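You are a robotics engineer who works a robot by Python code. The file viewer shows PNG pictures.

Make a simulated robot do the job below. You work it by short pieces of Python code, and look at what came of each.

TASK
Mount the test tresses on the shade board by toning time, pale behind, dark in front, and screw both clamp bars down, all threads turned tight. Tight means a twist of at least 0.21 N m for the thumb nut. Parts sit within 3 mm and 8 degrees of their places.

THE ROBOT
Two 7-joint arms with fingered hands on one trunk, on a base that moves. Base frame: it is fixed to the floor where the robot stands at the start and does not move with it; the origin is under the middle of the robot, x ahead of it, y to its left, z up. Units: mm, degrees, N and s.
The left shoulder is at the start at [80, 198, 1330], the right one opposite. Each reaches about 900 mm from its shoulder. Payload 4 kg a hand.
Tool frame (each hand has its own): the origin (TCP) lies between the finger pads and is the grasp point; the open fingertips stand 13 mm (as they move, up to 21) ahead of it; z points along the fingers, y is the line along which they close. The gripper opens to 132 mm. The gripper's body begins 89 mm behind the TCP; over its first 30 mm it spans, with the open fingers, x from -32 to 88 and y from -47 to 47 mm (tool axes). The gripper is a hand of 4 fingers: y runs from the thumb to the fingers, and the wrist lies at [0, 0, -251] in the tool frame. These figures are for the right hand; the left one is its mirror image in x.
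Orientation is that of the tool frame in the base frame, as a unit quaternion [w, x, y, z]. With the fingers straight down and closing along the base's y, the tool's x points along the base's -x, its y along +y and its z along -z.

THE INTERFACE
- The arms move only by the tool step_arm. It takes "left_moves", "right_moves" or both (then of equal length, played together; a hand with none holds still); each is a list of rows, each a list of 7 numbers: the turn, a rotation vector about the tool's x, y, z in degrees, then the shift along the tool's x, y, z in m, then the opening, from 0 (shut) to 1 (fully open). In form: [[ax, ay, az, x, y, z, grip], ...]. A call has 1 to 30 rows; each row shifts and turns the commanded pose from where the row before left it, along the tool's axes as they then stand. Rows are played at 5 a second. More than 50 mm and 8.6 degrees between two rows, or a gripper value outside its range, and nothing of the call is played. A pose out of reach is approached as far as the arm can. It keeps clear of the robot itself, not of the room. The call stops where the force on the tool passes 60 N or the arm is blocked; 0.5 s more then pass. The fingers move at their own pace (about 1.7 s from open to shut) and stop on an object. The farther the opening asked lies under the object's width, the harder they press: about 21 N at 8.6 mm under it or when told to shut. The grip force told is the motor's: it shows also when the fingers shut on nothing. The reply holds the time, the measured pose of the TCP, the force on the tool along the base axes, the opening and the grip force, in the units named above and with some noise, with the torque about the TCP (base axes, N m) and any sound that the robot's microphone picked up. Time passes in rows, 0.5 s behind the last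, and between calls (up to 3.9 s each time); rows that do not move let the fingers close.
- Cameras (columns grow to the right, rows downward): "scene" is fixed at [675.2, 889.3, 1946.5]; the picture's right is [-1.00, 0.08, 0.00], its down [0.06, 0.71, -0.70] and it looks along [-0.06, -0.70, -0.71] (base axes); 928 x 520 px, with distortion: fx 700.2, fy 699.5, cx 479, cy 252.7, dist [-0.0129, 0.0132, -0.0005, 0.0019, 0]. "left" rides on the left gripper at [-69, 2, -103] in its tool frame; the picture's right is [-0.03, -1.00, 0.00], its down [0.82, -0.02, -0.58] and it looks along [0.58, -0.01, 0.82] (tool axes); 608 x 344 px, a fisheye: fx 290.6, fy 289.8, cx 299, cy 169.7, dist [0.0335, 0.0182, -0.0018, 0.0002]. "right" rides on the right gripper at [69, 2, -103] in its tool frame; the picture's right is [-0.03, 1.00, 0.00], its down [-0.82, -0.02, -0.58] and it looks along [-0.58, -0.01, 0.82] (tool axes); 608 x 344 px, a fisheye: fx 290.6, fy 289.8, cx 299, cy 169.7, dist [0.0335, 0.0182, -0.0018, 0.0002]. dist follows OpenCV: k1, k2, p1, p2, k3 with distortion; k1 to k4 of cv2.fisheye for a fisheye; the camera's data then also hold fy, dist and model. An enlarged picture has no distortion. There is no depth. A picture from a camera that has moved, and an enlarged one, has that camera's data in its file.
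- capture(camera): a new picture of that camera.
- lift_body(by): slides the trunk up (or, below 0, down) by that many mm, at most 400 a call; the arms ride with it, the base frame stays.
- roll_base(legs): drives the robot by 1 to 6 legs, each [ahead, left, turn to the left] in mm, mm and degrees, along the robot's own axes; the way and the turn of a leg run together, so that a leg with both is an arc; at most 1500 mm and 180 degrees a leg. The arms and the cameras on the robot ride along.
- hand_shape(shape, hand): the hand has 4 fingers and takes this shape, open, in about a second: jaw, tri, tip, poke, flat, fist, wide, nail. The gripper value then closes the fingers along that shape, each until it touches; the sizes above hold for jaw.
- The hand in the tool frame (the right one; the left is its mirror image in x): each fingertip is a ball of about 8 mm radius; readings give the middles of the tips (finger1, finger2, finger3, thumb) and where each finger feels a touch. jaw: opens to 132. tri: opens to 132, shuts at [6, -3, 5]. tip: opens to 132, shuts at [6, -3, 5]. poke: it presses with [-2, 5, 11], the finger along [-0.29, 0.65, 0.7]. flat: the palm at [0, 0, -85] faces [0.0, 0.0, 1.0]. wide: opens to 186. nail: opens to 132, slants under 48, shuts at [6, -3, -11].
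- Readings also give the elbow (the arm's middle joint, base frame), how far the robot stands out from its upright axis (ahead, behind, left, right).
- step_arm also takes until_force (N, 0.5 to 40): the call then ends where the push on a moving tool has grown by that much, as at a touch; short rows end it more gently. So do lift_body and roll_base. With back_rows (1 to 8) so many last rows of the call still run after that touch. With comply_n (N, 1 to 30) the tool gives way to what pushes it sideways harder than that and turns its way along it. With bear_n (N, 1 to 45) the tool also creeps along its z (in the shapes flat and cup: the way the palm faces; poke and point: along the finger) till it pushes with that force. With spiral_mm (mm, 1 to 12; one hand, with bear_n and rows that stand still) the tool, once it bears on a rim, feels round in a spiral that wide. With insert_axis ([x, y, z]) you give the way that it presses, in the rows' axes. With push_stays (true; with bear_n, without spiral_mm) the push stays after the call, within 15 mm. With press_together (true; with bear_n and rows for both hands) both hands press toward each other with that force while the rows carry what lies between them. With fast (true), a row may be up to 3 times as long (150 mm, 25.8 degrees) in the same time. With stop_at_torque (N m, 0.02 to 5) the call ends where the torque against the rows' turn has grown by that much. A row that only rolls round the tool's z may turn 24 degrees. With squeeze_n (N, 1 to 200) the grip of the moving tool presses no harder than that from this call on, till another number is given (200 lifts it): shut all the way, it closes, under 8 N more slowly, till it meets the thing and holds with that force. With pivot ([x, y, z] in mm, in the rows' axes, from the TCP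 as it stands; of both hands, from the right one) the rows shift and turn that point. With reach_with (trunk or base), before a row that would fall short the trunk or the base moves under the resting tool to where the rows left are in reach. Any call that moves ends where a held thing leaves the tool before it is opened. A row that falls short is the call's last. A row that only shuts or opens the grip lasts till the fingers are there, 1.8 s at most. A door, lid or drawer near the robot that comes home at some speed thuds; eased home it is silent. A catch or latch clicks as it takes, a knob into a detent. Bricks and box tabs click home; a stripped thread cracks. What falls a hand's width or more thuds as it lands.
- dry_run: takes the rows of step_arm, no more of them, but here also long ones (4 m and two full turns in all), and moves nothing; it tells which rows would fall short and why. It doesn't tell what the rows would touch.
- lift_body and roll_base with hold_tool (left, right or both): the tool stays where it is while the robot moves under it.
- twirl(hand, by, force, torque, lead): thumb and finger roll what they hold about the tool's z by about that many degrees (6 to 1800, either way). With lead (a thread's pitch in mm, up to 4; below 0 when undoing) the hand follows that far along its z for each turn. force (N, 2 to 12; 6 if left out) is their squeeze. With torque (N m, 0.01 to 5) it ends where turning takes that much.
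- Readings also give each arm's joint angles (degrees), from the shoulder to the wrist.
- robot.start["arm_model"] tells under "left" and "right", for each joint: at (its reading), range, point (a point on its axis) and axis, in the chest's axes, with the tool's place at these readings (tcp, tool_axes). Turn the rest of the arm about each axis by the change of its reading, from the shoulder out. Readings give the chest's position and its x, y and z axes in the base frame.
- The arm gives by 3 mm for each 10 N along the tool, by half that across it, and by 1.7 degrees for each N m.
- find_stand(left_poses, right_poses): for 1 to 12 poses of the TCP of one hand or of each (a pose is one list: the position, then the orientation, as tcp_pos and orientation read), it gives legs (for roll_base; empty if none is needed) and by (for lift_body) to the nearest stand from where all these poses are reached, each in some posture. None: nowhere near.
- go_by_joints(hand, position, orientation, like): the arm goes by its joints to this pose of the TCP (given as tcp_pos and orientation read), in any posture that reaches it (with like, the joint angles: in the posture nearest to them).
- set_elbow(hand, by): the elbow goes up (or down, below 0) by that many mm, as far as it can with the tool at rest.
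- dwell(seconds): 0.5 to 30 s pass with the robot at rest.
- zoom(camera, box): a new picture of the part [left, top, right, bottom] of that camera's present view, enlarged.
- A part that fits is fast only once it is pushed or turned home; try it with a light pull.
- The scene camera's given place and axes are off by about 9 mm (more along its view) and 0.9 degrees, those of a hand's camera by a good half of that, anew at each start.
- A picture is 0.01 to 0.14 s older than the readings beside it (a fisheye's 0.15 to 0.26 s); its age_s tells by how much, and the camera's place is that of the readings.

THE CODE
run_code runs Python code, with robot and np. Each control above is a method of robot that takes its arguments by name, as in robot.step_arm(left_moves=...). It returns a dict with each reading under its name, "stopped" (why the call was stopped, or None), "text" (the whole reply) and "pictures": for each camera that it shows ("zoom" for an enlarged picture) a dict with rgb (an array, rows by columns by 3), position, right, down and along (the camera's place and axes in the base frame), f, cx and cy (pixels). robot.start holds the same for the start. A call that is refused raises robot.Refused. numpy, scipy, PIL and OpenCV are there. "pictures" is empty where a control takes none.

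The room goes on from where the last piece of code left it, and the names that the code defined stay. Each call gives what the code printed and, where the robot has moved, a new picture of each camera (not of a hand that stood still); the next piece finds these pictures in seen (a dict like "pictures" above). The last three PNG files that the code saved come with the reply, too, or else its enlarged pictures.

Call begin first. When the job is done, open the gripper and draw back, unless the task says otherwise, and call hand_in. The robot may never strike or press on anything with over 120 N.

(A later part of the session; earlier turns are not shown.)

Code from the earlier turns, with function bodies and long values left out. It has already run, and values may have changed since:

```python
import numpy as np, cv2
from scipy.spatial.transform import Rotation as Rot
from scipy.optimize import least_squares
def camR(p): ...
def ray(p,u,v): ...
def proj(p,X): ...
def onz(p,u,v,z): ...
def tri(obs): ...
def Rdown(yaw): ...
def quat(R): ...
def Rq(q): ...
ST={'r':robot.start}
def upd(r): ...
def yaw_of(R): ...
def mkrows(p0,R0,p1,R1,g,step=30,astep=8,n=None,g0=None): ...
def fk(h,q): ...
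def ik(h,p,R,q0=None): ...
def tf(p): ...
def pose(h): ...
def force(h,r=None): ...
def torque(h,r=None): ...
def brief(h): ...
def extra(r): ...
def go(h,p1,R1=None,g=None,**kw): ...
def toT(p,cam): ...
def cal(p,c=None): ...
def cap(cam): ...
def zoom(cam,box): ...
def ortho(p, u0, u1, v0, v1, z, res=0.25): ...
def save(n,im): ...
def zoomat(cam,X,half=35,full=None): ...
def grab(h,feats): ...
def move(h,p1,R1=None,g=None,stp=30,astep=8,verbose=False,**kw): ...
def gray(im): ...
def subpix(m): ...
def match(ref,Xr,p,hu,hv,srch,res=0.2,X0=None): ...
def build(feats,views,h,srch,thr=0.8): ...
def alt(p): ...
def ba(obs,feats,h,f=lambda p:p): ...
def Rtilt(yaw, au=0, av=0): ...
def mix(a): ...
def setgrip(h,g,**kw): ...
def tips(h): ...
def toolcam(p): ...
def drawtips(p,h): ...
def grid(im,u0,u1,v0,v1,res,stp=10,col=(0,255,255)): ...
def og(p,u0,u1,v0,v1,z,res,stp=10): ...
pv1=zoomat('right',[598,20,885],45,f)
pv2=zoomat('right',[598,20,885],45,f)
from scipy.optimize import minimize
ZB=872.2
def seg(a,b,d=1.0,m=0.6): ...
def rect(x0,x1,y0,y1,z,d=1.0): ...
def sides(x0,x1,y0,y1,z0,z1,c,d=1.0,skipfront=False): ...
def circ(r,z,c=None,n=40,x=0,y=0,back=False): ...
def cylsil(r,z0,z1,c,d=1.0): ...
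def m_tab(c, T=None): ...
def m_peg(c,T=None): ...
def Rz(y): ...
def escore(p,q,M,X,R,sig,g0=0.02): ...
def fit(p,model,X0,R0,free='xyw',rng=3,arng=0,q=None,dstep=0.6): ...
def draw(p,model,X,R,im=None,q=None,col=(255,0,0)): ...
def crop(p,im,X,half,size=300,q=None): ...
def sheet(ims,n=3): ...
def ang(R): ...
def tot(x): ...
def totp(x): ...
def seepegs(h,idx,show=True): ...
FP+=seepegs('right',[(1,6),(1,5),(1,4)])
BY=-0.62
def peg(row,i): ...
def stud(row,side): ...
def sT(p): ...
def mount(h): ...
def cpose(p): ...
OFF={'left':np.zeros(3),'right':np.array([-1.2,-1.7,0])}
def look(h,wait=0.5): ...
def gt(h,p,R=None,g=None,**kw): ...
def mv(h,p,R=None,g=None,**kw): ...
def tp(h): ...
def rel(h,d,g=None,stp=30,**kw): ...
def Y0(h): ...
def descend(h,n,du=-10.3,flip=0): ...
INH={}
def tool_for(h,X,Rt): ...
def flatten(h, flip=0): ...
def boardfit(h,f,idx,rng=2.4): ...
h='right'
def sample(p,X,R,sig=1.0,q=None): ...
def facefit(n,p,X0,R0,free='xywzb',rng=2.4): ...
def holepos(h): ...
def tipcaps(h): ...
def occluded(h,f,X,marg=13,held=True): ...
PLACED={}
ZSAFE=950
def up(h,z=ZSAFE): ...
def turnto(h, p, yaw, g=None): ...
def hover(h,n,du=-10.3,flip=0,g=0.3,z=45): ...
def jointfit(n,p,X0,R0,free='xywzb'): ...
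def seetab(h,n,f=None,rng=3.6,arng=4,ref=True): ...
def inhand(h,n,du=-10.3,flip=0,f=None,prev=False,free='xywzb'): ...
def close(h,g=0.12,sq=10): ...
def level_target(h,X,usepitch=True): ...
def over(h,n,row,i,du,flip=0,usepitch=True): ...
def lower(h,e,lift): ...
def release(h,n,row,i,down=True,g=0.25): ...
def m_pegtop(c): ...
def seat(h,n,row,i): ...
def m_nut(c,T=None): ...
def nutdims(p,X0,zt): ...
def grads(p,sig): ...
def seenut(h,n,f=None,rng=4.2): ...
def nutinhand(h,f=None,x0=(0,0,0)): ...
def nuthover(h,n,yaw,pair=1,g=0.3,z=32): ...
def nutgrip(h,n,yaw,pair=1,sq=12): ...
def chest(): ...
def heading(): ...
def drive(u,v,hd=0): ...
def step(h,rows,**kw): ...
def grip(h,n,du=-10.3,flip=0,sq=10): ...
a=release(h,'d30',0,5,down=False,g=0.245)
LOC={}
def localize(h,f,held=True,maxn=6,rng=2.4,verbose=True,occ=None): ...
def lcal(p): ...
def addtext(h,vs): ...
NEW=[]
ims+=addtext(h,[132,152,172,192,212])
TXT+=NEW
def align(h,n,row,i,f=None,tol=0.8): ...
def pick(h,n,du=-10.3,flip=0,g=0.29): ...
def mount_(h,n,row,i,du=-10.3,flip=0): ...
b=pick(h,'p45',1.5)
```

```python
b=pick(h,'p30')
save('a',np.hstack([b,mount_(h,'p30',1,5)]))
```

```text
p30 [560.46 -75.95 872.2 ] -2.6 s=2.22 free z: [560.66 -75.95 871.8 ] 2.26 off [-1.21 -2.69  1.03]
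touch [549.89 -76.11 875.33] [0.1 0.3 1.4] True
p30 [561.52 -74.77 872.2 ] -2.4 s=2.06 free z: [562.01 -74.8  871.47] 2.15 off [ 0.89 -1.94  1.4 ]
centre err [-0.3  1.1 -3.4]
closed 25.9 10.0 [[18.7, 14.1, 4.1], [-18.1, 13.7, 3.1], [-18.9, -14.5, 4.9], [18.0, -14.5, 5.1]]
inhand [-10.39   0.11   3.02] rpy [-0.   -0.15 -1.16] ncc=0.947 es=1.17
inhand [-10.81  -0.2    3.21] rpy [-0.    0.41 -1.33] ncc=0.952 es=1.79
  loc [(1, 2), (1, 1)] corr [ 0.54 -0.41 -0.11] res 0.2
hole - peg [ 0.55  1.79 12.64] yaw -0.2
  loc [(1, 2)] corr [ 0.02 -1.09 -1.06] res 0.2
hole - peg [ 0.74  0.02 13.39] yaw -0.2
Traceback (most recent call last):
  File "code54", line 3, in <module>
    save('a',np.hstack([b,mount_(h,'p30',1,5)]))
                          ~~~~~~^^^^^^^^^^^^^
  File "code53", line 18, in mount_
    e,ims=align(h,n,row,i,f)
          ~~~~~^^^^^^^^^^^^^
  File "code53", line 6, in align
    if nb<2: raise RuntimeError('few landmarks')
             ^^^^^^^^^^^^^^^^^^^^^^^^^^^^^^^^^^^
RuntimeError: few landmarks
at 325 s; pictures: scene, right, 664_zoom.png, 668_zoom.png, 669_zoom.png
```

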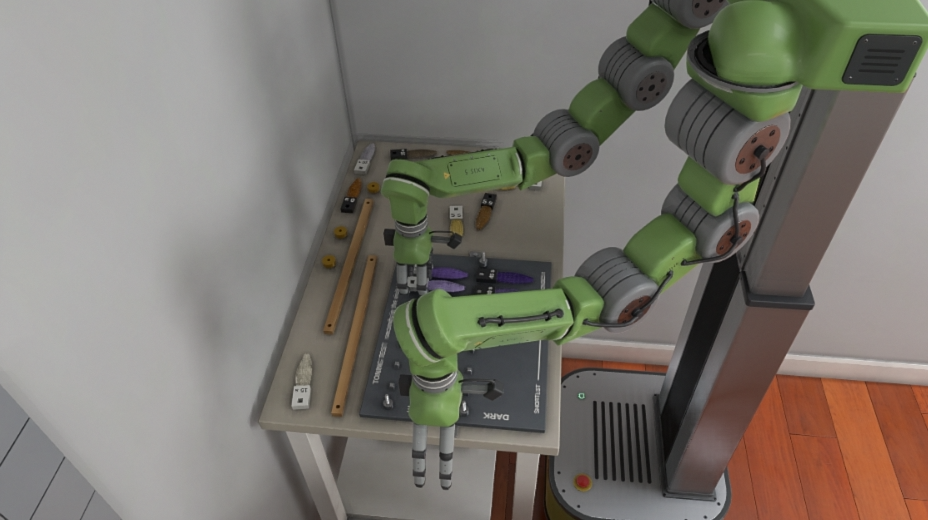

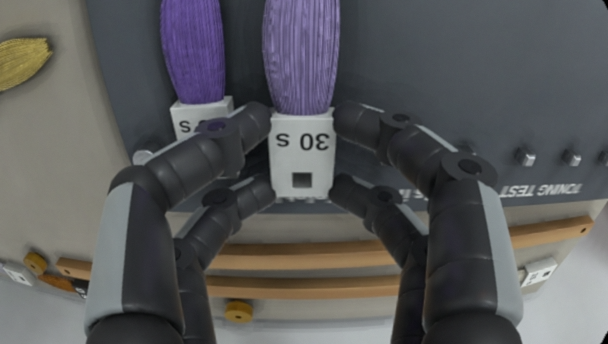

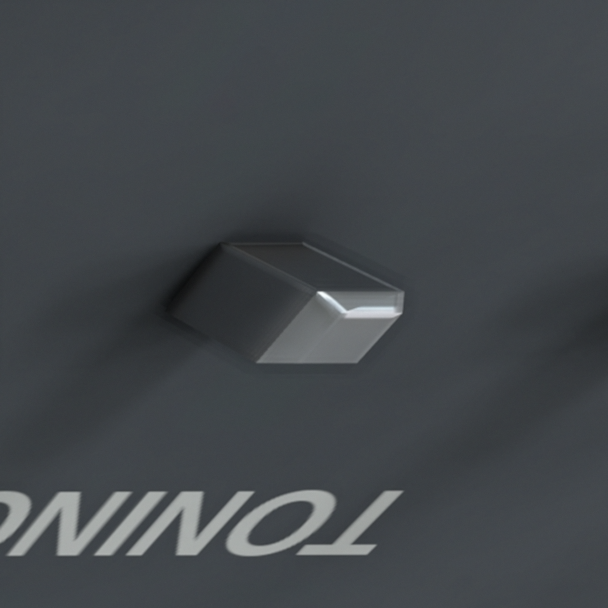

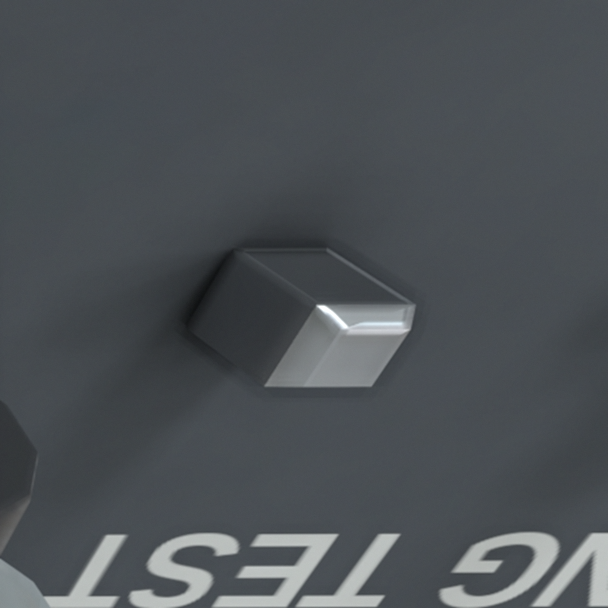

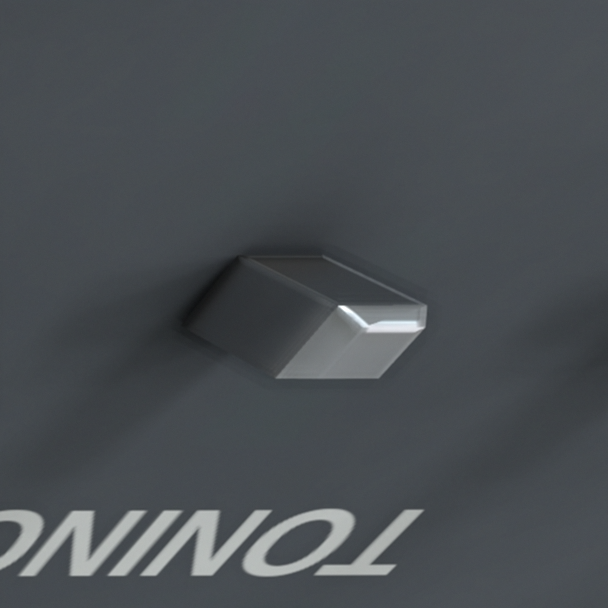

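```python
def occ_many(h,f,X,marg=10.5,held=True):
    t,R=cpose(f); c=mount(h); x=(X-t)@R; S_=c+np.linspace(0.05,1,70)[None,:,None]*(x-c)[:,None,:]
    o=np.zeros(len(X),bool)
    for a,b in tipcaps(h):
        u=np.clip((S_-a)@(b-a)/((b-a)@(b-a)),0,1)
        o|=np.linalg.norm(S_-a-u[...,None]*(b-a),axis=2).min(1)<marg
    if held:
        S_=c+np.linspace(0.6,1,90)[None,:,None]*(x-c)[:,None,:]
        L_=(S_-INH[h][0])@INH[h][1]
        o|=((L_[...,0]<11.5)&(L_[...,0]>-105)&(np.abs(L_[...,1])<15.5)&(L_[...,2]<1)&(L_[...,2]>-12)).any(1)
    return o
def mosaic():
    res=0.125; u1,u0,v1,v0=783,753,345,25
    M=np.zeros((int((u1-u0)/res),int((v1-v0)/res)),np.float32); K=np.zeros_like(M)
    for X,T in TXT:
        lo,hi=np.percentile(T,20),np.percentile(T,97); Tn=(T-lo)/max(hi-lo,60)
        A=np.array([[1,0,(v1-(X[1]+10))/res],[0,1,(u1-(X[0]+6))/res]],np.float32)
        M+=cv2.warpAffine(Tn.astype(np.float32),A,M.shape[::-1]); K+=cv2.warpAffine(np.ones_like(Tn,np.float32),A,M.shape[::-1])
    return M/np.maximum(K,1)
MOS=mosaic()
def textobs(h,f,held,vc,hw=16):
    vmin=min(X[1] for X,_ in TXT)-10; vmax=max(X[1] for X,_ in TXT)+10
    v0,v1=max(vc-hw,vmin),min(vc+hw,vmax)
    v0,v1=np.round(v0),np.round(v1)
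    if v1-v0<12: return None
    U,V=np.meshgrid(np.arange(776.5,760,-1),np.arange(v1-0.5,v0,-1),indexing='ij'); G=np.c_[U.ravel(),V.ravel(),np.full(U.size,ZB)]
    uv=proj(cal(f),G); m=~occ_many(h,f,G,held=held)&(uv[:,0]>15)&(uv[:,0]<593)&(uv[:,1]>10)&(uv[:,1]<334); m=m.reshape(U.shape)
    if m[5:14].sum()<35: return None
    p=zoomat(h,np.array([768,(v0+v1)/2,ZB]),28,f)
    if p is None: return None
    T=gray(ortho(cal(p),760,777,v0,v1,ZB,0.125)); mk=cv2.resize(m.astype(np.float32),T.shape[::-1],interpolation=cv2.INTER_NEAREST)
    i0=int((783-777-3)*8); j0=int((345-v1-3)*8); sub=MOS[i0:i0+T.shape[0]+48,j0:j0+T.shape[1]+48]
    sc=np.nan_to_num(cv2.matchTemplate(sub,T,cv2.TM_CCOEFF_NORMED,mask=mk),nan=0,posinf=0,neginf=0)
    i,j,s=subpix(sc); mm=m.copy(); mm[:4]=False
    Xm=np.array([U[mm].mean(),V[mm].mean(),ZB])
    return ('T%d'%vc,Xm+[3-i/8,3-j/8,0],Xm,s,0.13) if s>0.8 else None
def localize(h,f,held=True,maxn=6,rng=2.4,verbose=True):
    q=cal(f); t,_=cpose(f); cand=[]
    def vis(X,m=13,far=290):
        uv=proj(q,X)[0]
        return 25<uv[0]<583 and 15<uv[1]<325 and np.linalg.norm(X-q['position'])<far and not occluded(h,f,X,m,held)
    for row in (0,1):
        for i in range(7):
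            top=peg(row,i)+[0,0,10]
            if PLACED.get((row,i))!='covered' and vis(top): cand.append((np.linalg.norm(top-t),row,i))
    cand.sort(); ob=[]; ims=[]
    for _,row,i in cand[:maxn]:
        X0=peg(row,i); p=zoomat(h,X0+[0,0,5],20,f)
        if p is None: continue
        m=m_pegtop if (row,i) in PLACED else m_peg
        X,R,s=fit(p,m,X0,Rz(BY),'xy',rng=rng,dstep=0.4 if m is m_pegtop else 0.6)
        if s>1.15: ob.append(((row,i),X0+[0,0,9],X+[0,0,9],s,0.25 if m is m_pegtop else 0.15))
        ims.append(crop(p,draw(p,m,X,R),X+[0,0,8],12,200))
    if t[0]>660:
        for dv in (0,-50,50,-125,125):
            o=textobs(h,f,held,t[1]+dv)
            if o: ob.append(o)
    c=q['position']
    def res(x):
        D=Rot.from_rotvec(np.radians(x[3:])).as_matrix(); out=[]
        for _,Xt,Xm,s,sg in ob:
            d=D@(Xm-c); d/=np.linalg.norm(d); e=Xt-(c+x[:3]); out.append((e-d*(e@d))/sg)
        return np.r_[np.array(out).ravel(),x[:3]/0.9,x[3:]/0.15]
    while True:
        o=least_squares(res,np.zeros(6),loss='soft_l1'); x=o.x
        rr=np.linalg.norm(o.fun[:-6].reshape(-1,3),axis=1)
        if len(ob)>2 and rr.max()>2.5: print('  drop',ob[rr.argmax()][0],rr.max().round(1)); ob.pop(rr.argmax())
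        else: break
    D=Rot.from_rotvec(np.radians(x[3:])).as_matrix()
    t2=c+x[:3]+D@(t-c); OFF[h]=t2-f['tool'][0]; LOC[h]=(x[:3],D)
    if verbose: print('  loc',[k for k,*_ in ob],'corr',t2-t,'res',rr.max().round(1) if ob else None)
    return len(ob),ims
def finish(h,n,row,i,f=None):
    e,ims=align(h,n,row,i,f)
    nb=(row,i-1) in PLACED or (row,i+1) in PLACED
    l,d=lower(h,e,4.2 if nb else 2)
    if l>6.3: save('a',d); raise RuntimeError('not on the peg')
    s=release(h,n,row,i,down=not nb,g=0.245)
    return np.hstack([d,s])
def mount_(h,n,row,i,du=-10.3,flip=0):
    c,f=over(h,n,row,i,du,flip,usepitch=du>-5)
    return np.hstack([c,finish(h,n,row,i,f)])
save('a',finish(h,'p30',1,5))
```

```text
loc [(1, 2)] corr [-0.01 -1.07 -1.11] res 0.2
hole - peg [ 0.71  0.04 13.35] yaw -0.2
Traceback (most recent call last):
  File "code55", line 84, in <module>
    save('a',finish(h,'p30',1,5))
             ~~~~~~^^^^^^^^^^^^^
  File "code55", line 75, in finish
    e,ims=align(h,n,row,i,f)
          ~~~~~^^^^^^^^^^^^^
  File "code53", line 6, in align
    if nb<2: raise RuntimeError('few landmarks')
             ^^^^^^^^^^^^^^^^^^^^^^^^^^^^^^^^^^^
RuntimeError: few landmarks
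at 325 s; pictures: scene, 673_zoom.png, 674_zoom.png
```

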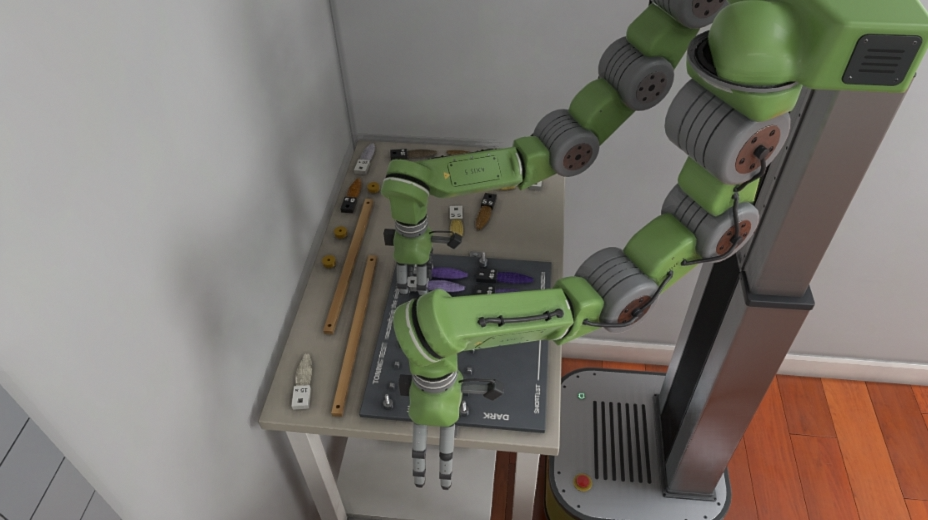

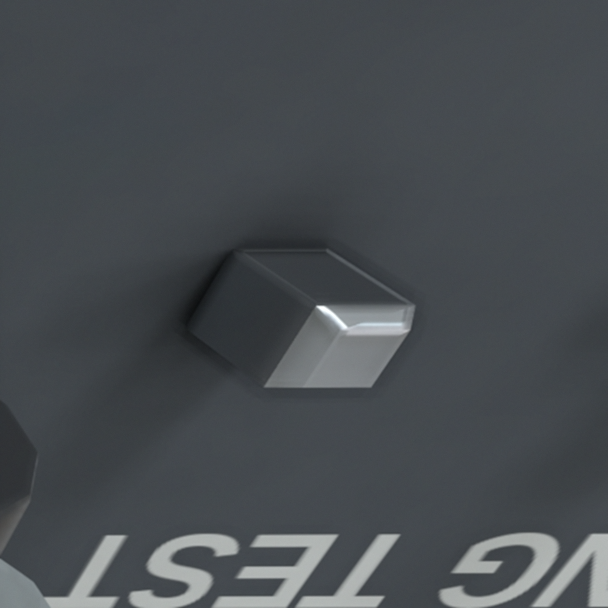

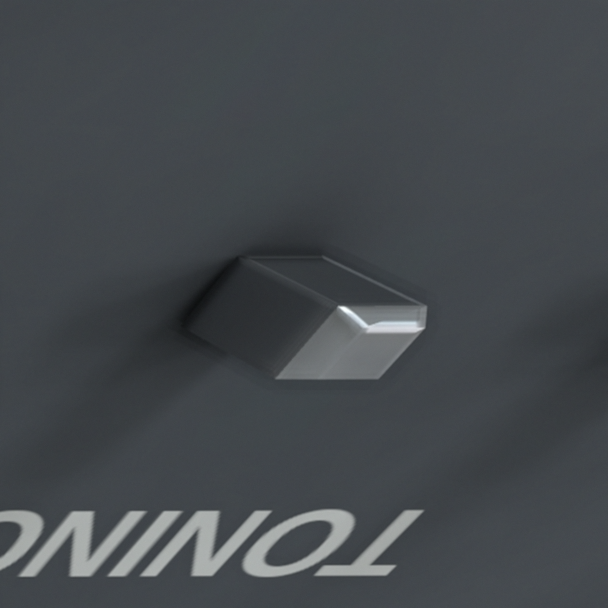

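```python
f=look(h); t,_=cpose(f); print(t)
ims=[]
for i in (2,1,0):
    X0=peg(1,i); p=zoomat(h,X0+[0,0,5],20,f); X,R,s=fit(p,m_peg,X0,Rz(BY),'xy',rng=4.8); print(i,X-X0,s); ims.append(crop(p,draw(p,m_peg,X,R),X+[0,0,8],22,300))
p=zoomat(h,np.array([768,t[1],ZB]),60,f)
im=og(p,750,800,30,150,ZB,0.1334)
U,V=np.meshgrid(np.arange(799.5,750,-1),np.arange(149.5,30,-1),indexing='ij'); G=np.c_[U.ravel(),V.ravel(),np.full(U.size,ZB)]
m=occ_many(h,f,G).reshape(U.shape); mk=cv2.resize(m.astype(np.uint8),im.shape[1::-1],interpolation=cv2.INTER_NEAREST)
im[...,0]=np.where(mk,np.minimum(255,im[...,0].astype(int)+60),im[...,0])
save('a',np.hstack(ims)); save('b',im)
```

```text
[725.05  91.98 900.84]
2 [0.87 2.68 0.  ] 1.375092329781395
1 [0.93 3.24 0.  ] 1.2742570794477794
0 [0.97 2.41 0.  ] 0.6878712909919122
at 326 s; pictures: scene, a.png, b.png
```

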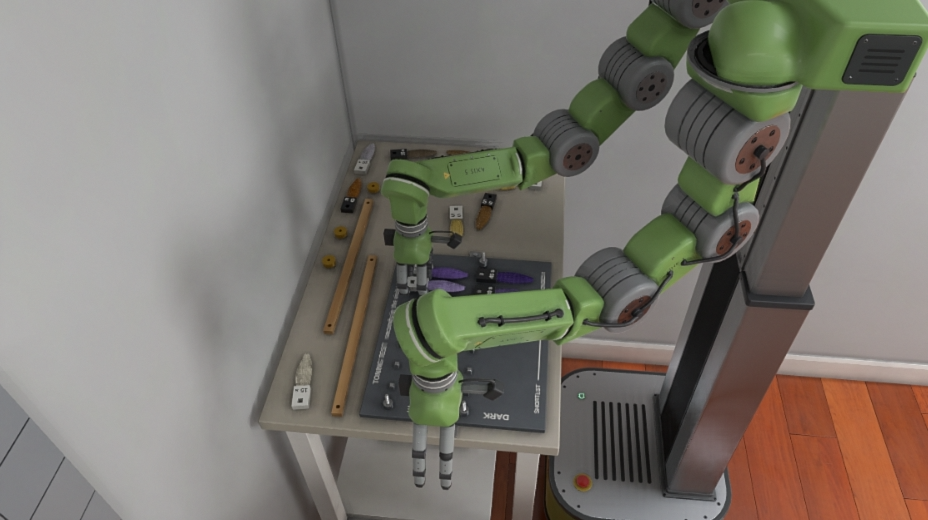

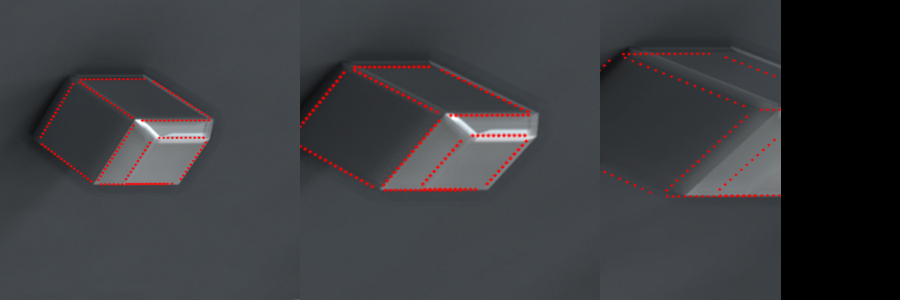

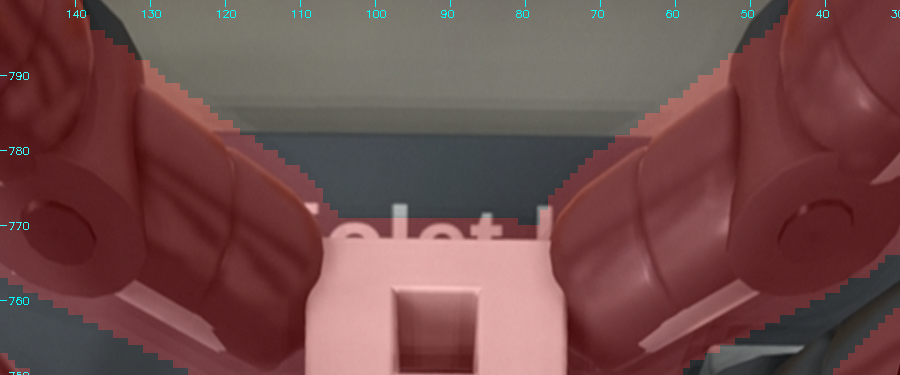

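```python
import inspect
def occ_many(h,f,X,marg=10.0,held=True):
    t,R=cpose(f); c=mount(h); x=(X-t)@R; S_=c+np.linspace(0.05,1,70)[None,:,None]*(x-c)[:,None,:]
    o=np.zeros(len(X),bool)
    for a,b in tipcaps(h):
        u=np.clip((S_-a)@(b-a)/((b-a)@(b-a)),0,1)
        o|=np.linalg.norm(S_-a-u[...,None]*(b-a),axis=2).min(1)<marg
    if held:
        cl=(c-INH[h][0])@INH[h][1]; xl=(x-INH[h][0])@INH[h][1]
        for zz in (0,-5.5,-11):
            L_=cl+((zz-cl[2])/(xl[:,2]-cl[2]))[:,None]*(xl-cl)
            o|=(L_[:,0]<10.7)&(L_[:,0]>-105)&(np.abs(L_[:,1])<15.5)
    return o
def textobs(h,f,held,vc,hw=16):
    vmin=min(X[1] for X,_ in TXT)-10; vmax=max(X[1] for X,_ in TXT)+10
    v0,v1=np.round(max(vc-hw,vmin)),np.round(min(vc+hw,vmax))
    if v1-v0<12: return None
    U,V=np.meshgrid(np.arange(776.75,760,-0.5),np.arange(v1-0.25,v0,-0.5),indexing='ij'); G=np.c_[U.ravel(),V.ravel(),np.full(U.size,ZB)]
    uv=proj(cal(f),G); m=~occ_many(h,f,G,held=held)&(uv[:,0]>15)&(uv[:,0]<593)&(uv[:,1]>10)&(uv[:,1]<334); m=m.reshape(U.shape)
    mm=m&(U<773+(vc-90)*0.0108)
    if mm.sum()<150: return None
    p=zoomat(h,np.array([768,(v0+v1)/2,ZB]),28,f)
    if p is None: return None
    T=gray(ortho(cal(p),760,777,v0,v1,ZB,0.125)); mk=cv2.resize(m.astype(np.float32),T.shape[::-1],interpolation=cv2.INTER_NEAREST)
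    i0=int((783-777-3)*8); j0=int((345-v1-3)*8); sub=MOS[i0:i0+T.shape[0]+48,j0:j0+T.shape[1]+48]
    sc=np.nan_to_num(cv2.matchTemplate(sub,T,cv2.TM_CCOEFF_NORMED,mask=mk),nan=0,posinf=0,neginf=0); sc[sc>1.001]=0
    i,j,s=subpix(sc); Xm=np.array([U[mm].mean(),V[mm].mean(),ZB])
    return ('T%d:%.2f'%(vc,s),Xm+[3-i/8,3-j/8,0],Xm,s,0.15) if s>0.8 else None
localize.__defaults__=(True,6,4.2,True)
save('a',finish(h,'p30',1,5))
```

```text
loc [(1, 2), (1, 1), 'T91:0.97', 'T141:1.00'] corr [ 0.14 -0.59 -1.34] res 1.3
hole - peg [ 0.86  0.52 13.12] yaw -0.2
  loc [(1, 2), (1, 1), 'T91:0.97', 'T141:1.00'] corr [ 0.4  -0.66  1.26] res 1.2
hole - peg [ 0.1   0.47 12.91] yaw -0.2
lift now 2.5 F [0.1 0.  0.4] False
opened 29.9 [0.1 0.4 0. ] None
  loc [(1, 5), (1, 2), (1, 1), 'T91:0.97', 'T41:0.99', 'T141:0.98'] corr [-1.05 -0.81 -1.59] res 1.2
seat p30 [-0.38  0.44  0.74] [ 0.   -0.08 -0.35] 0.982
at 333 s; pictures: scene, right, a.png
```

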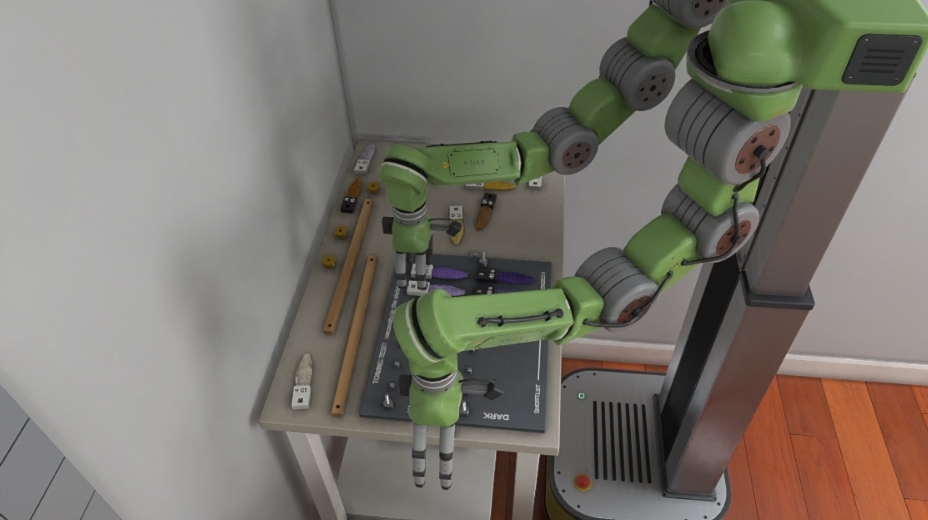

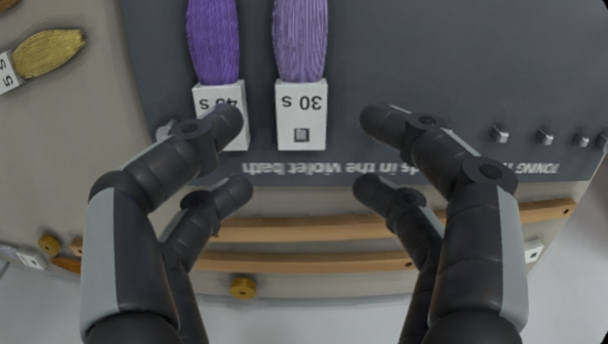

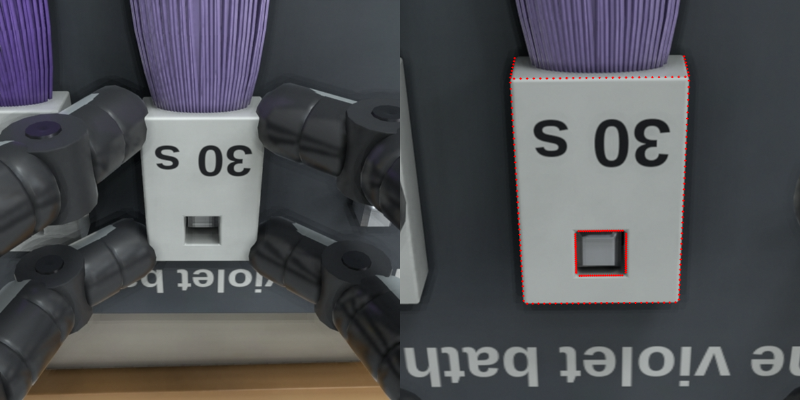

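```python
OFF['left']=np.zeros(3)
go('left',[560,480,1000],Rdown(180),g=0.3,verbose=True)
up(h); gt(h,[600,-150,ZSAFE],Rdown(0))
b=pick(h,'p10'); save('a',b); print(ST['r']['right_joint angles'],chest())
```

```text
left p [ 559.7   480.23 1000.2 ] yaw -179.9 z [0.011, -0.005, -1.0] F [ 0.3  0.8 -0.1] T [-0.03  0.    0.01] gap 90.9 gf 0.1 stop None
p10 [ 505.12 -255.87  872.2 ] 88.4 s=2.18 free z: [ 505.12 -255.67  871.84] 2.19 off [ 0.03 -2.21 -0.23]
touch [ 505.7  -265.66  873.47] [-0.3  0.2  1.2] True
p10 [ 504.31 -256.21  872.2 ] 88.4 s=2.10 free z: [ 504.31 -255.91  871.78] 2.13 off [-1.06 -2.11  1.5 ]
centre err [-0.18 -0.58 -3.4 ]
closed 23.3 9.9 [[18.8, 16.3, 6.6], [-18.3, 14.9, 4.5], [-19.0, -14.4, 4.4], [17.6, -13.0, 4.9]]
inhand [-11.04   0.35   3.82] rpy [-0.01 -1.19 -2.03] ncc=0.915 es=1.44
[24.8, -39.9, 48.3, 100.2, 126.9, 139.2, -76.0] [ 193.91   39.76 1398.3 ]
at 349 s; pictures: scene, right, left, a.png
```

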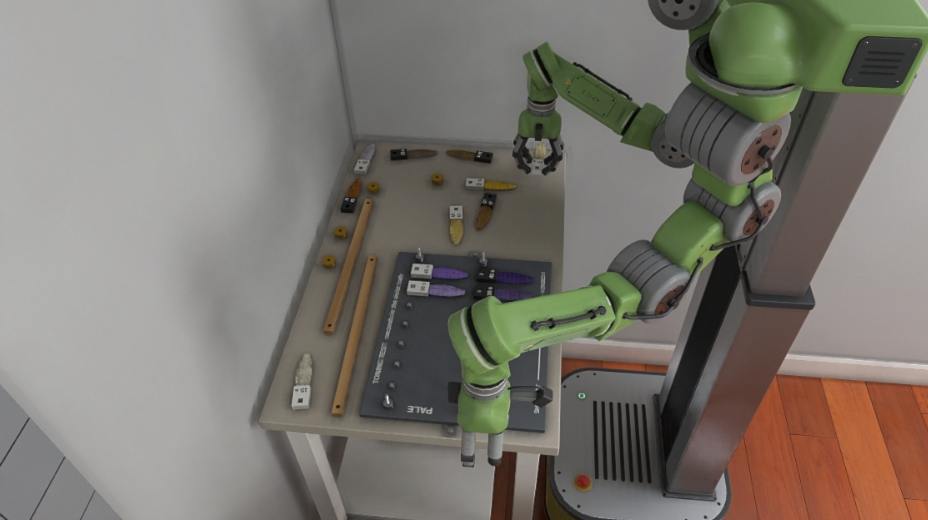

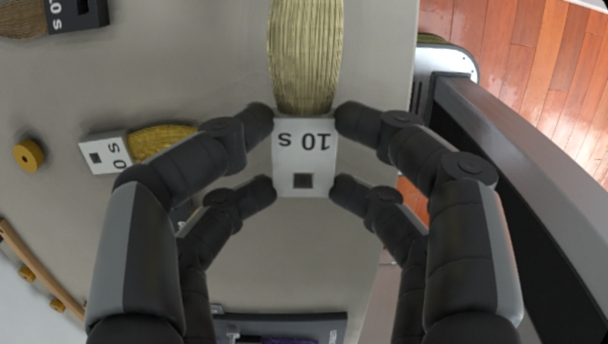

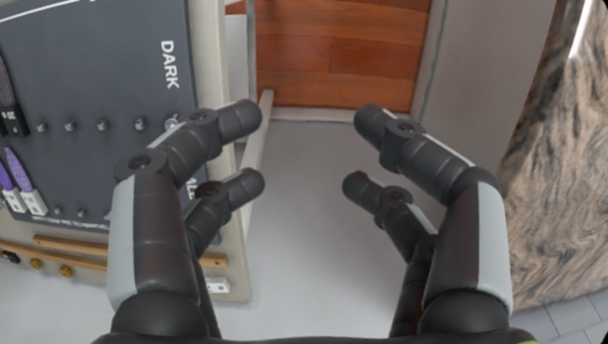

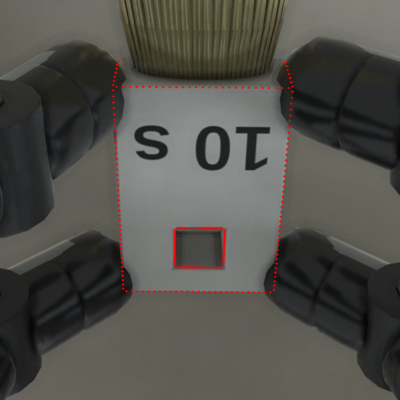

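```python
up(h); gt(h,[600,-100,ZSAFE],Rdown(45)); gt(h,[620,20,ZSAFE],Rdown(0))
drive(252,55)
save('a',mount_(h,'p10',1,2))
```

```text
> right_touch: [[18.8, 14.4, 5.0], [-17.5, 14.7, 5.0], [-17.8, -14.1, 5.3], [19.2, -13.6, 5.1]]
base [ 256.96   56.82 1408.7 ] 0.0 None
right p [723.74 230.74 953.6 ] yaw -0.0 z [0.002, 0.002, -1.0] F [-0.1  0.4 -0.1] T [-0.02 -0.01  0.01] gap 23.3 gf 10.1 stop None
   > right_touch: [[18.8, 15.0, 4.6], [-18.7, 14.2, 4.6], [-19.1, -13.4, 5.3], [17.9, -12.6, 4.9]]
Traceback (most recent call last):
  File "code34", line 12, in over
    up(h); turnto(h,[t[0],t[1],ZSAFE],Y0(h)+flip); gt(h,t+[0,0,15],R); gt(h,t,R,stp=8)
           ~~~~~~^^^^^^^^^^^^^^^^^^^^^^^^^^^^^^^^
  File "code32", line 9, in turnto
    for j in range(1,k+1): gt(h,p0+(np.array(p)-p0)*j/k,Rdown(y0+(yaw-y0)*j/k),g)
                           ~~^^^^^^^^^^^^^^^^^^^^^^^^^^^^^^^^^^^^^^^^^^^^^^^^^^^^
  File "code22", line 9, in gt
    def gt(h,p,R=None,g=None,**kw): return go(h,np.array(p,float)-OFF[h],R,g,**kw)
                                           ~~^^^^^^^^^^^^^^^^^^^^^^^^^^^^^^^^^^^^^
  File "code9", line 26, in go
    if not r['ok']: raise RuntimeError('move failed')
                    ^^^^^^^^^^^^^^^^^^^^^^^^^^^^^^^^^
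RuntimeError: move failed
at 358 s; pictures: scene, right, left
```

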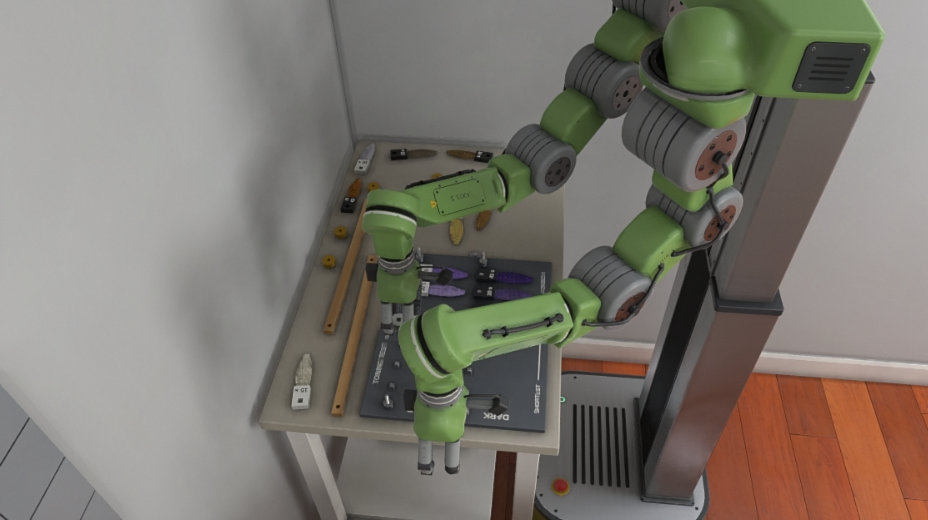

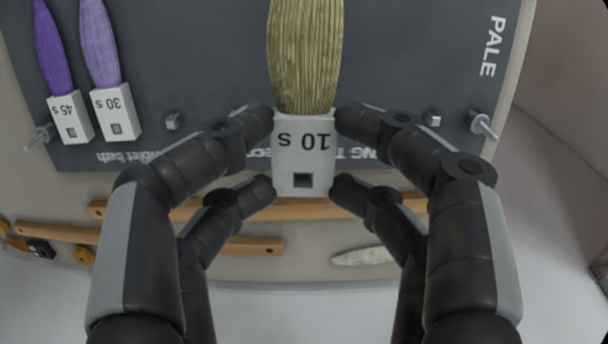

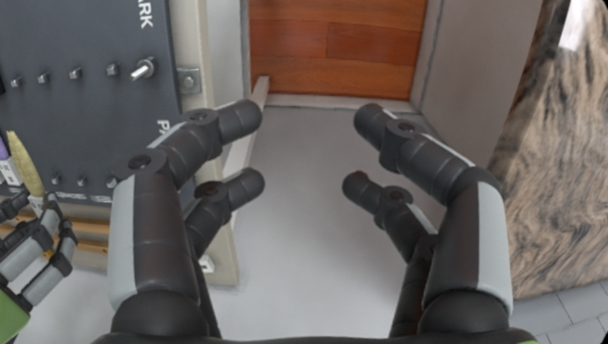

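```python
def go(h,p1,R1=None,g=None,**kw):
    if R1 is None: R1=pose(h)[1]
    r=move(h,p1,R1,g,**kw)
    if not r['ok'] and not r['stopped'] and not r['short']:
        upd(robot.dwell(seconds=0.5)); r=move(h,p1,R1,g,**kw)
    if not r['ok'] or r['short']: raise RuntimeError('move failed')
    return r
def addtext(h,vs,held=True):
    f=look(h); localize(h,f,held=held,maxn=7); out=[]
    for v in vs:
        X=np.array([766+(v-46)*0.0108,v,ZB])
        if occ_many(h,f,X+np.array([[a,b,0] for a in (-6,0,6) for b in (-10,0,10)]),held=held).any(): print('hidden',v); continue
        p=zoomat(h,X,22,f)
        im=ortho(lcal(p),X[0]-6,X[0]+6,X[1]-10,X[1]+10,ZB,0.125); out.append(im); NEW.append((X,gray(im)))
    return out
NEW=[]
gt(h,[680,245,915],Rdown(0)); ims=addtext(h,[232,252,272])
gt(h,[680,295,925],Rdown(0)); ims+=addtext(h,[292,312])
save('b',sheet(ims[::-1],5)); TXT+=NEW; MOS=mosaic()
save('a',mount_(h,'p10',1,2))
```

```text
loc [(1, 5), (1, 6), 'T196:0.81'] corr [ 1.86 -0.42 -0.04] res 0.8
  loc [(0, 4), (1, 5)] corr [ 0.27 -1.36  0.13] res 0.4
inhand [-10.9    0.19   3.73] rpy [-0.01  0.01 -2.35] ncc=0.817 es=1.73
  loc [(1, 5), (1, 6), 'T229:0.99', 'T279:0.97', 'T104:0.99'] corr [ 0.66 -0.46  0.99] res 1.5
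hole - peg [-1.32  1.23 17.  ] yaw -0.2
  loc [(1, 5), (1, 6), 'T228:0.99', 'T278:0.93', 'T103:0.99'] corr [ 0.96 -1.28 -0.26] res 1.8
hole - peg [ 0.27 -1.08 17.05] yaw -0.2
  loc [(1, 5), (1, 6), 'T229:0.99', 'T279:0.90', 'T104:0.99'] corr [ 1.01 -1.32 -0.4 ] res 1.9
hole - peg [ 0.19  0.18 17.21] yaw -0.2
lift now 0.6 F [-0.8 -0.6 -0.4] False
right p [726.08 231.27 886.7 ] yaw 1.6 z [-0.004, -0.0, -1.0] F [-0.5 -0.6  0.1] T [ 0.02  0.   -0.01] gap 23.9 gf 9.8 stop stopped in row 4 (right hand): the force on the tool changed by as much as was asked; the commanded pose now lies on the row's line, as far along as the tool got
   > right_touch: [[18.5, 15.9, 5.7], [-18.1, 14.0, 4.8], [-19.3, -13.4, 4.8], [18.3, -13.4, 5.2]]
   > stopped in row 4 (right hand): the force on the tool changed by as much as was asked; the commanded pose now lies on the row's line, as far along as the tool got
opened 30.4 [ 0.3 -0.2  1.4] [[18.0, 23.8, 13.7], None, [-19.5, -21.7, 13.8], None]
  loc [(1, 2), (1, 5), (1, 6), 'T228:0.98', 'T278:0.96'] corr [ 0.81  0.08 -0.76] res 1.7
seat p10 [-0.69  0.28  1.44] [ 0.   -0.03 -0.46] 0.909
at 376 s; pictures: scene, right, b.png, a.png
```

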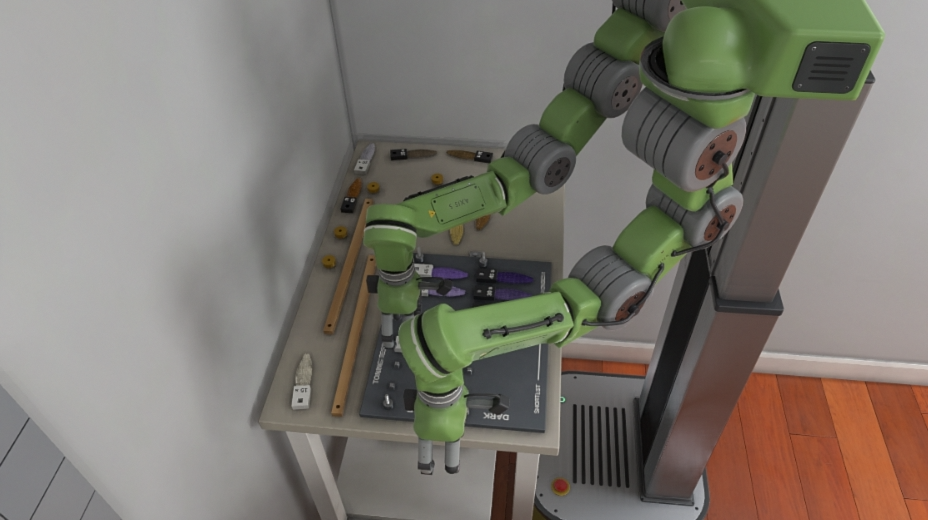

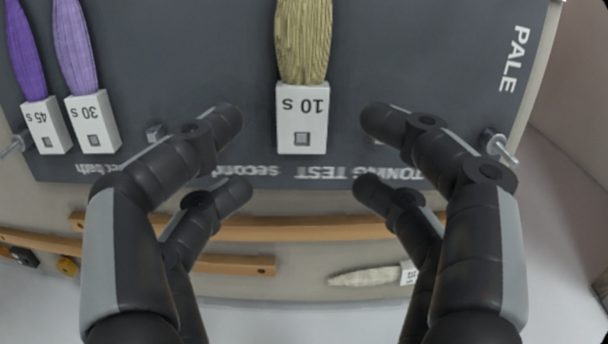

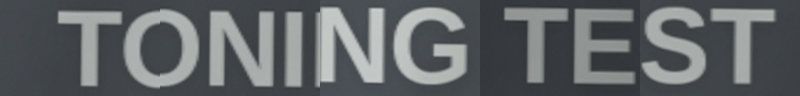

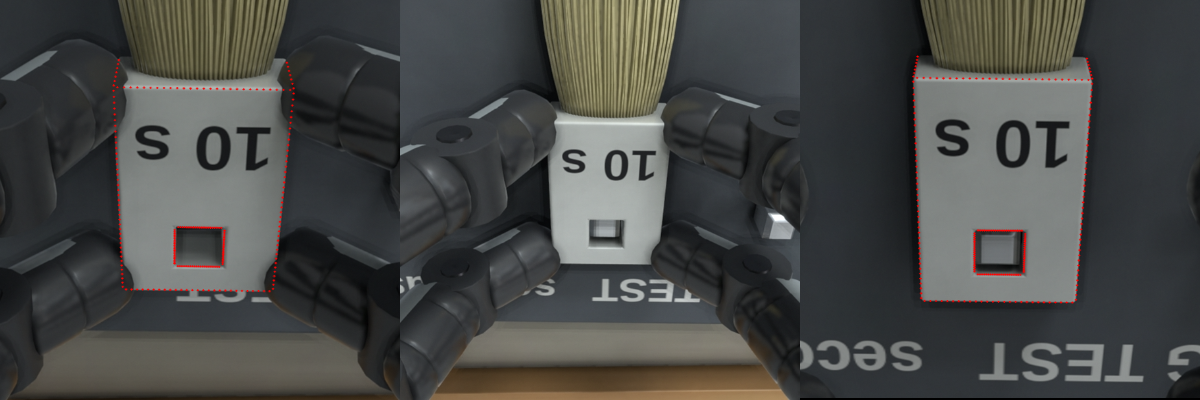

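```python
TXT=TXT[:9]; MOS=mosaic(); NEW=[]
gt(h,[712,262,930],Rdown(0),g=1.0); upd(robot.dwell(seconds=1))
ims=addtext(h,[232,252,272,292,312],held=False); TXT+=NEW; MOS=mosaic()
STUD=dict(r=3.,rt=1.9,h=34.3,c=1.2,R=8.,hc=11.)
def m_stud(c,T=None):
    T=T or STUD
    return np.vstack([circ(T['rt'],T['h'],n=24),circ(T['r'],T['h']-T['c'],c,n=30),cylsil(T['r'],T['hc']+5,T['h']-T['c'],c,0.7),circ(T['R'],T['hc'],n=60),circ(T['R'],0,c,n=40),cylsil(T['R'],0,T['hc'],c)])
def seestud(h,f,row,side,rng=3.6):
    X0=stud(row,side); p=zoomat(h,X0+[0,0,20],30,f); q=lcal(p)
    X,R,s=fit(p,m_stud,X0,np.eye(3),'xy',rng=rng,q=q); print('stud',row,side,X-X0,'%.2f'%s)
    return crop(p,draw(p,m_stud,X,R,q=q),X+[0,0,18],26,400,q=q),(p,q,X)
gt(h,[712,300,930]); f=look(h,1); localize(h,f,held=False); a,s1=seestud(h,f,1,'L')
gt(h,[580,315,930]); f=look(h,1); localize(h,f,held=False); b,s2=seestud(h,f,0,'L')
A=cal(pv1); B=cal(pv2); ss=[s1,s2,(pv1,A,fit(pv1,m_stud,stud(0,'R'),np.eye(3),'xy')[0]),(pv2,B,fit(pv2,m_stud,stud(0,'R'),np.eye(3),'xy')[0])]
print(ss[2][2]-FP[0][1],ss[3][2]-FP[1][1])
keys=['r','rt','h','c','R','hc']
def tots(x):
    T=dict(zip(keys,x)); return -np.mean([escore(p,q,m_stud(q['position']-X,T),X,np.eye(3),1.5) for p,q,X in ss])
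x=np.array([STUD[k] for k in keys]); o=minimize(tots,x,method='Nelder-Mead',options=dict(initial_simplex=np.vstack([x,x+np.eye(6)*0.4]),xatol=0.02,fatol=1e-4)); print(o.x,o.fun)
save('b',sheet(ims[::-1],5)); save('a',np.hstack([a,b]))
```

```text
loc [(1, 1), (1, 2), (1, 0), (1, 3), (1, 6), 'T212:0.99'] corr [ 1.11 -0.41 -1.65] res 1.2
  loc [(1, 0), (1, 1), (1, 2), (1, 5), 'T300:1.00', 'T250:0.99'] corr [ 1.24 -1.51  0.21] res 0.7
stud 1 L [0.2  0.08 0.  ] 1.85
  loc [(0, 0), (0, 1), (0, 2), (1, 0), (1, 1), (1, 2)] corr [ 2.43 -0.23 -0.3 ] res 0.9
stud 0 L [0.12 0.07 0.  ] 1.84
[ -0.62 -37.22   0.  ] [  0.   -36.99   0.  ]
[ 2.96  1.99 34.62  1.49  8.04 10.38] -1.9293075000290572
at 382 s; pictures: scene, right, b.png, a.png
```

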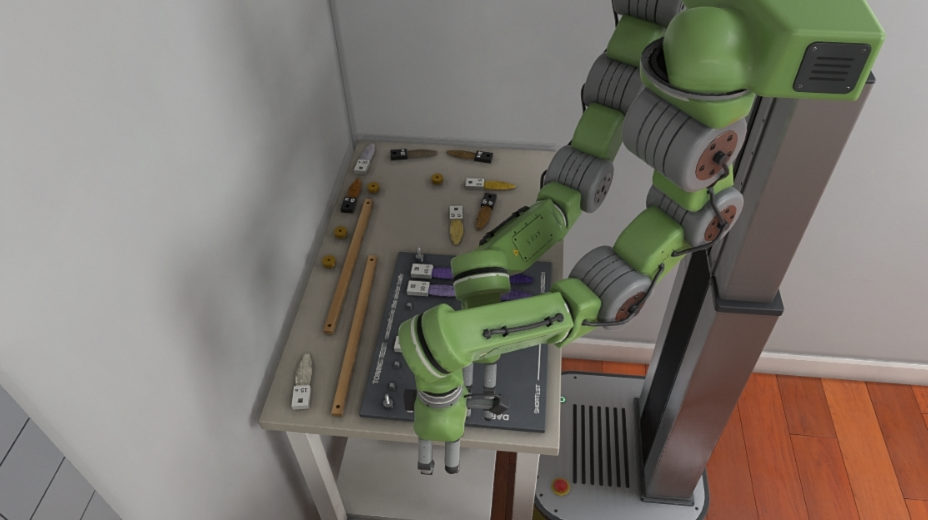

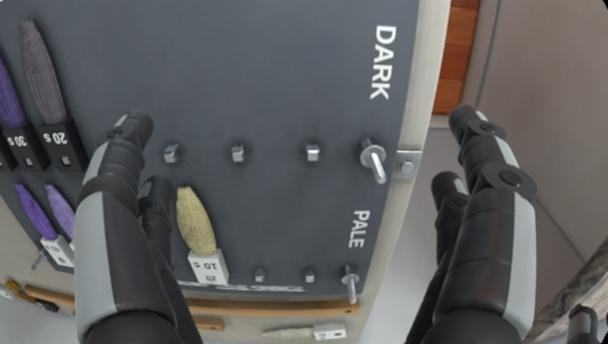

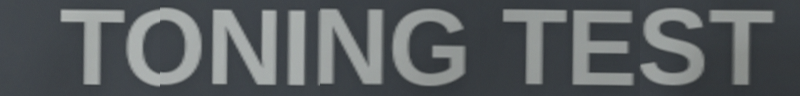

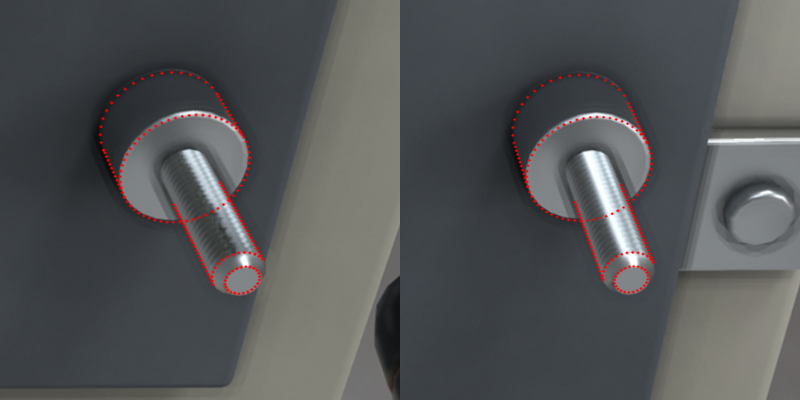

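```python
STUD=dict(r=3.,rt=2.0,h=34.6,c=1.45,R=8.,hc=10.5)
up(h); gt(h,[660,50,ZSAFE],Rdown(0),g=0.3); gt(h,[676,-130,ZSAFE],Rdown(0))
b=pick(h,'p5'); save('b',b)
up(h); gt(h,[676,-130,ZSAFE],Rdown(0))
save('a',mount_(h,'p5',1,1))
```

```text
p5 [ 677.19 -152.95  872.2 ] -82.7 s=2.17 free z: [ 677.22 -153.29  871.58] 2.20 off [-0.96 -3.38  1.11]
touch [ 678.08 -144.01  875.01] [ 0.1 -0.2  0. ] True
p5 [ 677.89 -152.01  872.2 ] -82.9 s=2.07 free z: [ 677.94 -152.06  872.11] 2.10 off [-1.67 -1.59  2.18]
centre err [-0.28  0.77 -3.78]
closed 26.3 10.4 [[18.8, 13.5, 5.0], [-18.2, 13.5, 5.3], [-18.5, -15.0, 6.3], [19.0, -14.0, 5.0]]
inhand [-10.13   0.04   3.18] rpy [-0.   -0.73 -0.08] ncc=0.959 es=1.28
inhand [-9.93 -0.18  2.94] rpy [-0.   -0.1   0.05] ncc=0.942 es=1.82
  loc [(1, 4), (1, 5), 'T273:0.96', 'T148:1.00'] corr [ 1.3  -0.26  0.2 ] res 1.7
hole - peg [ 1.4  -2.11 15.84] yaw 0.2
  loc [(1, 4), (1, 5), 'T274:0.98', 'T149:1.00'] corr [ 1.24 -0.52 -0.32] res 2.0
hole - peg [ 0.55 -1.39 16.02] yaw 0.2
  loc [(1, 4), (1, 5), 'T276:0.99', 'T226:0.83', 'T151:0.99'] corr [ 0.54 -1.24  0.08] res 1.8
hole - peg [-0.37  0.19 15.42] yaw 0.2
lift now 6.2 F [-1.6 -1.2  0.7] False
opened 31.8 [ 1.3  0.2 -0.1] [None, None, [-17.9, -32.8, 6.3], None]
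  loc [(1, 1), (1, 4), (1, 5), 'T275:0.98', 'T325:1.00'] corr [ 1.51 -0.42  1.2 ] res 0.4
seat p5 [-0.43  0.38  0.71] [ 0.   -0.13 -0.19] 0.978
at 419 s; pictures: scene, right, b.png, a.png
```

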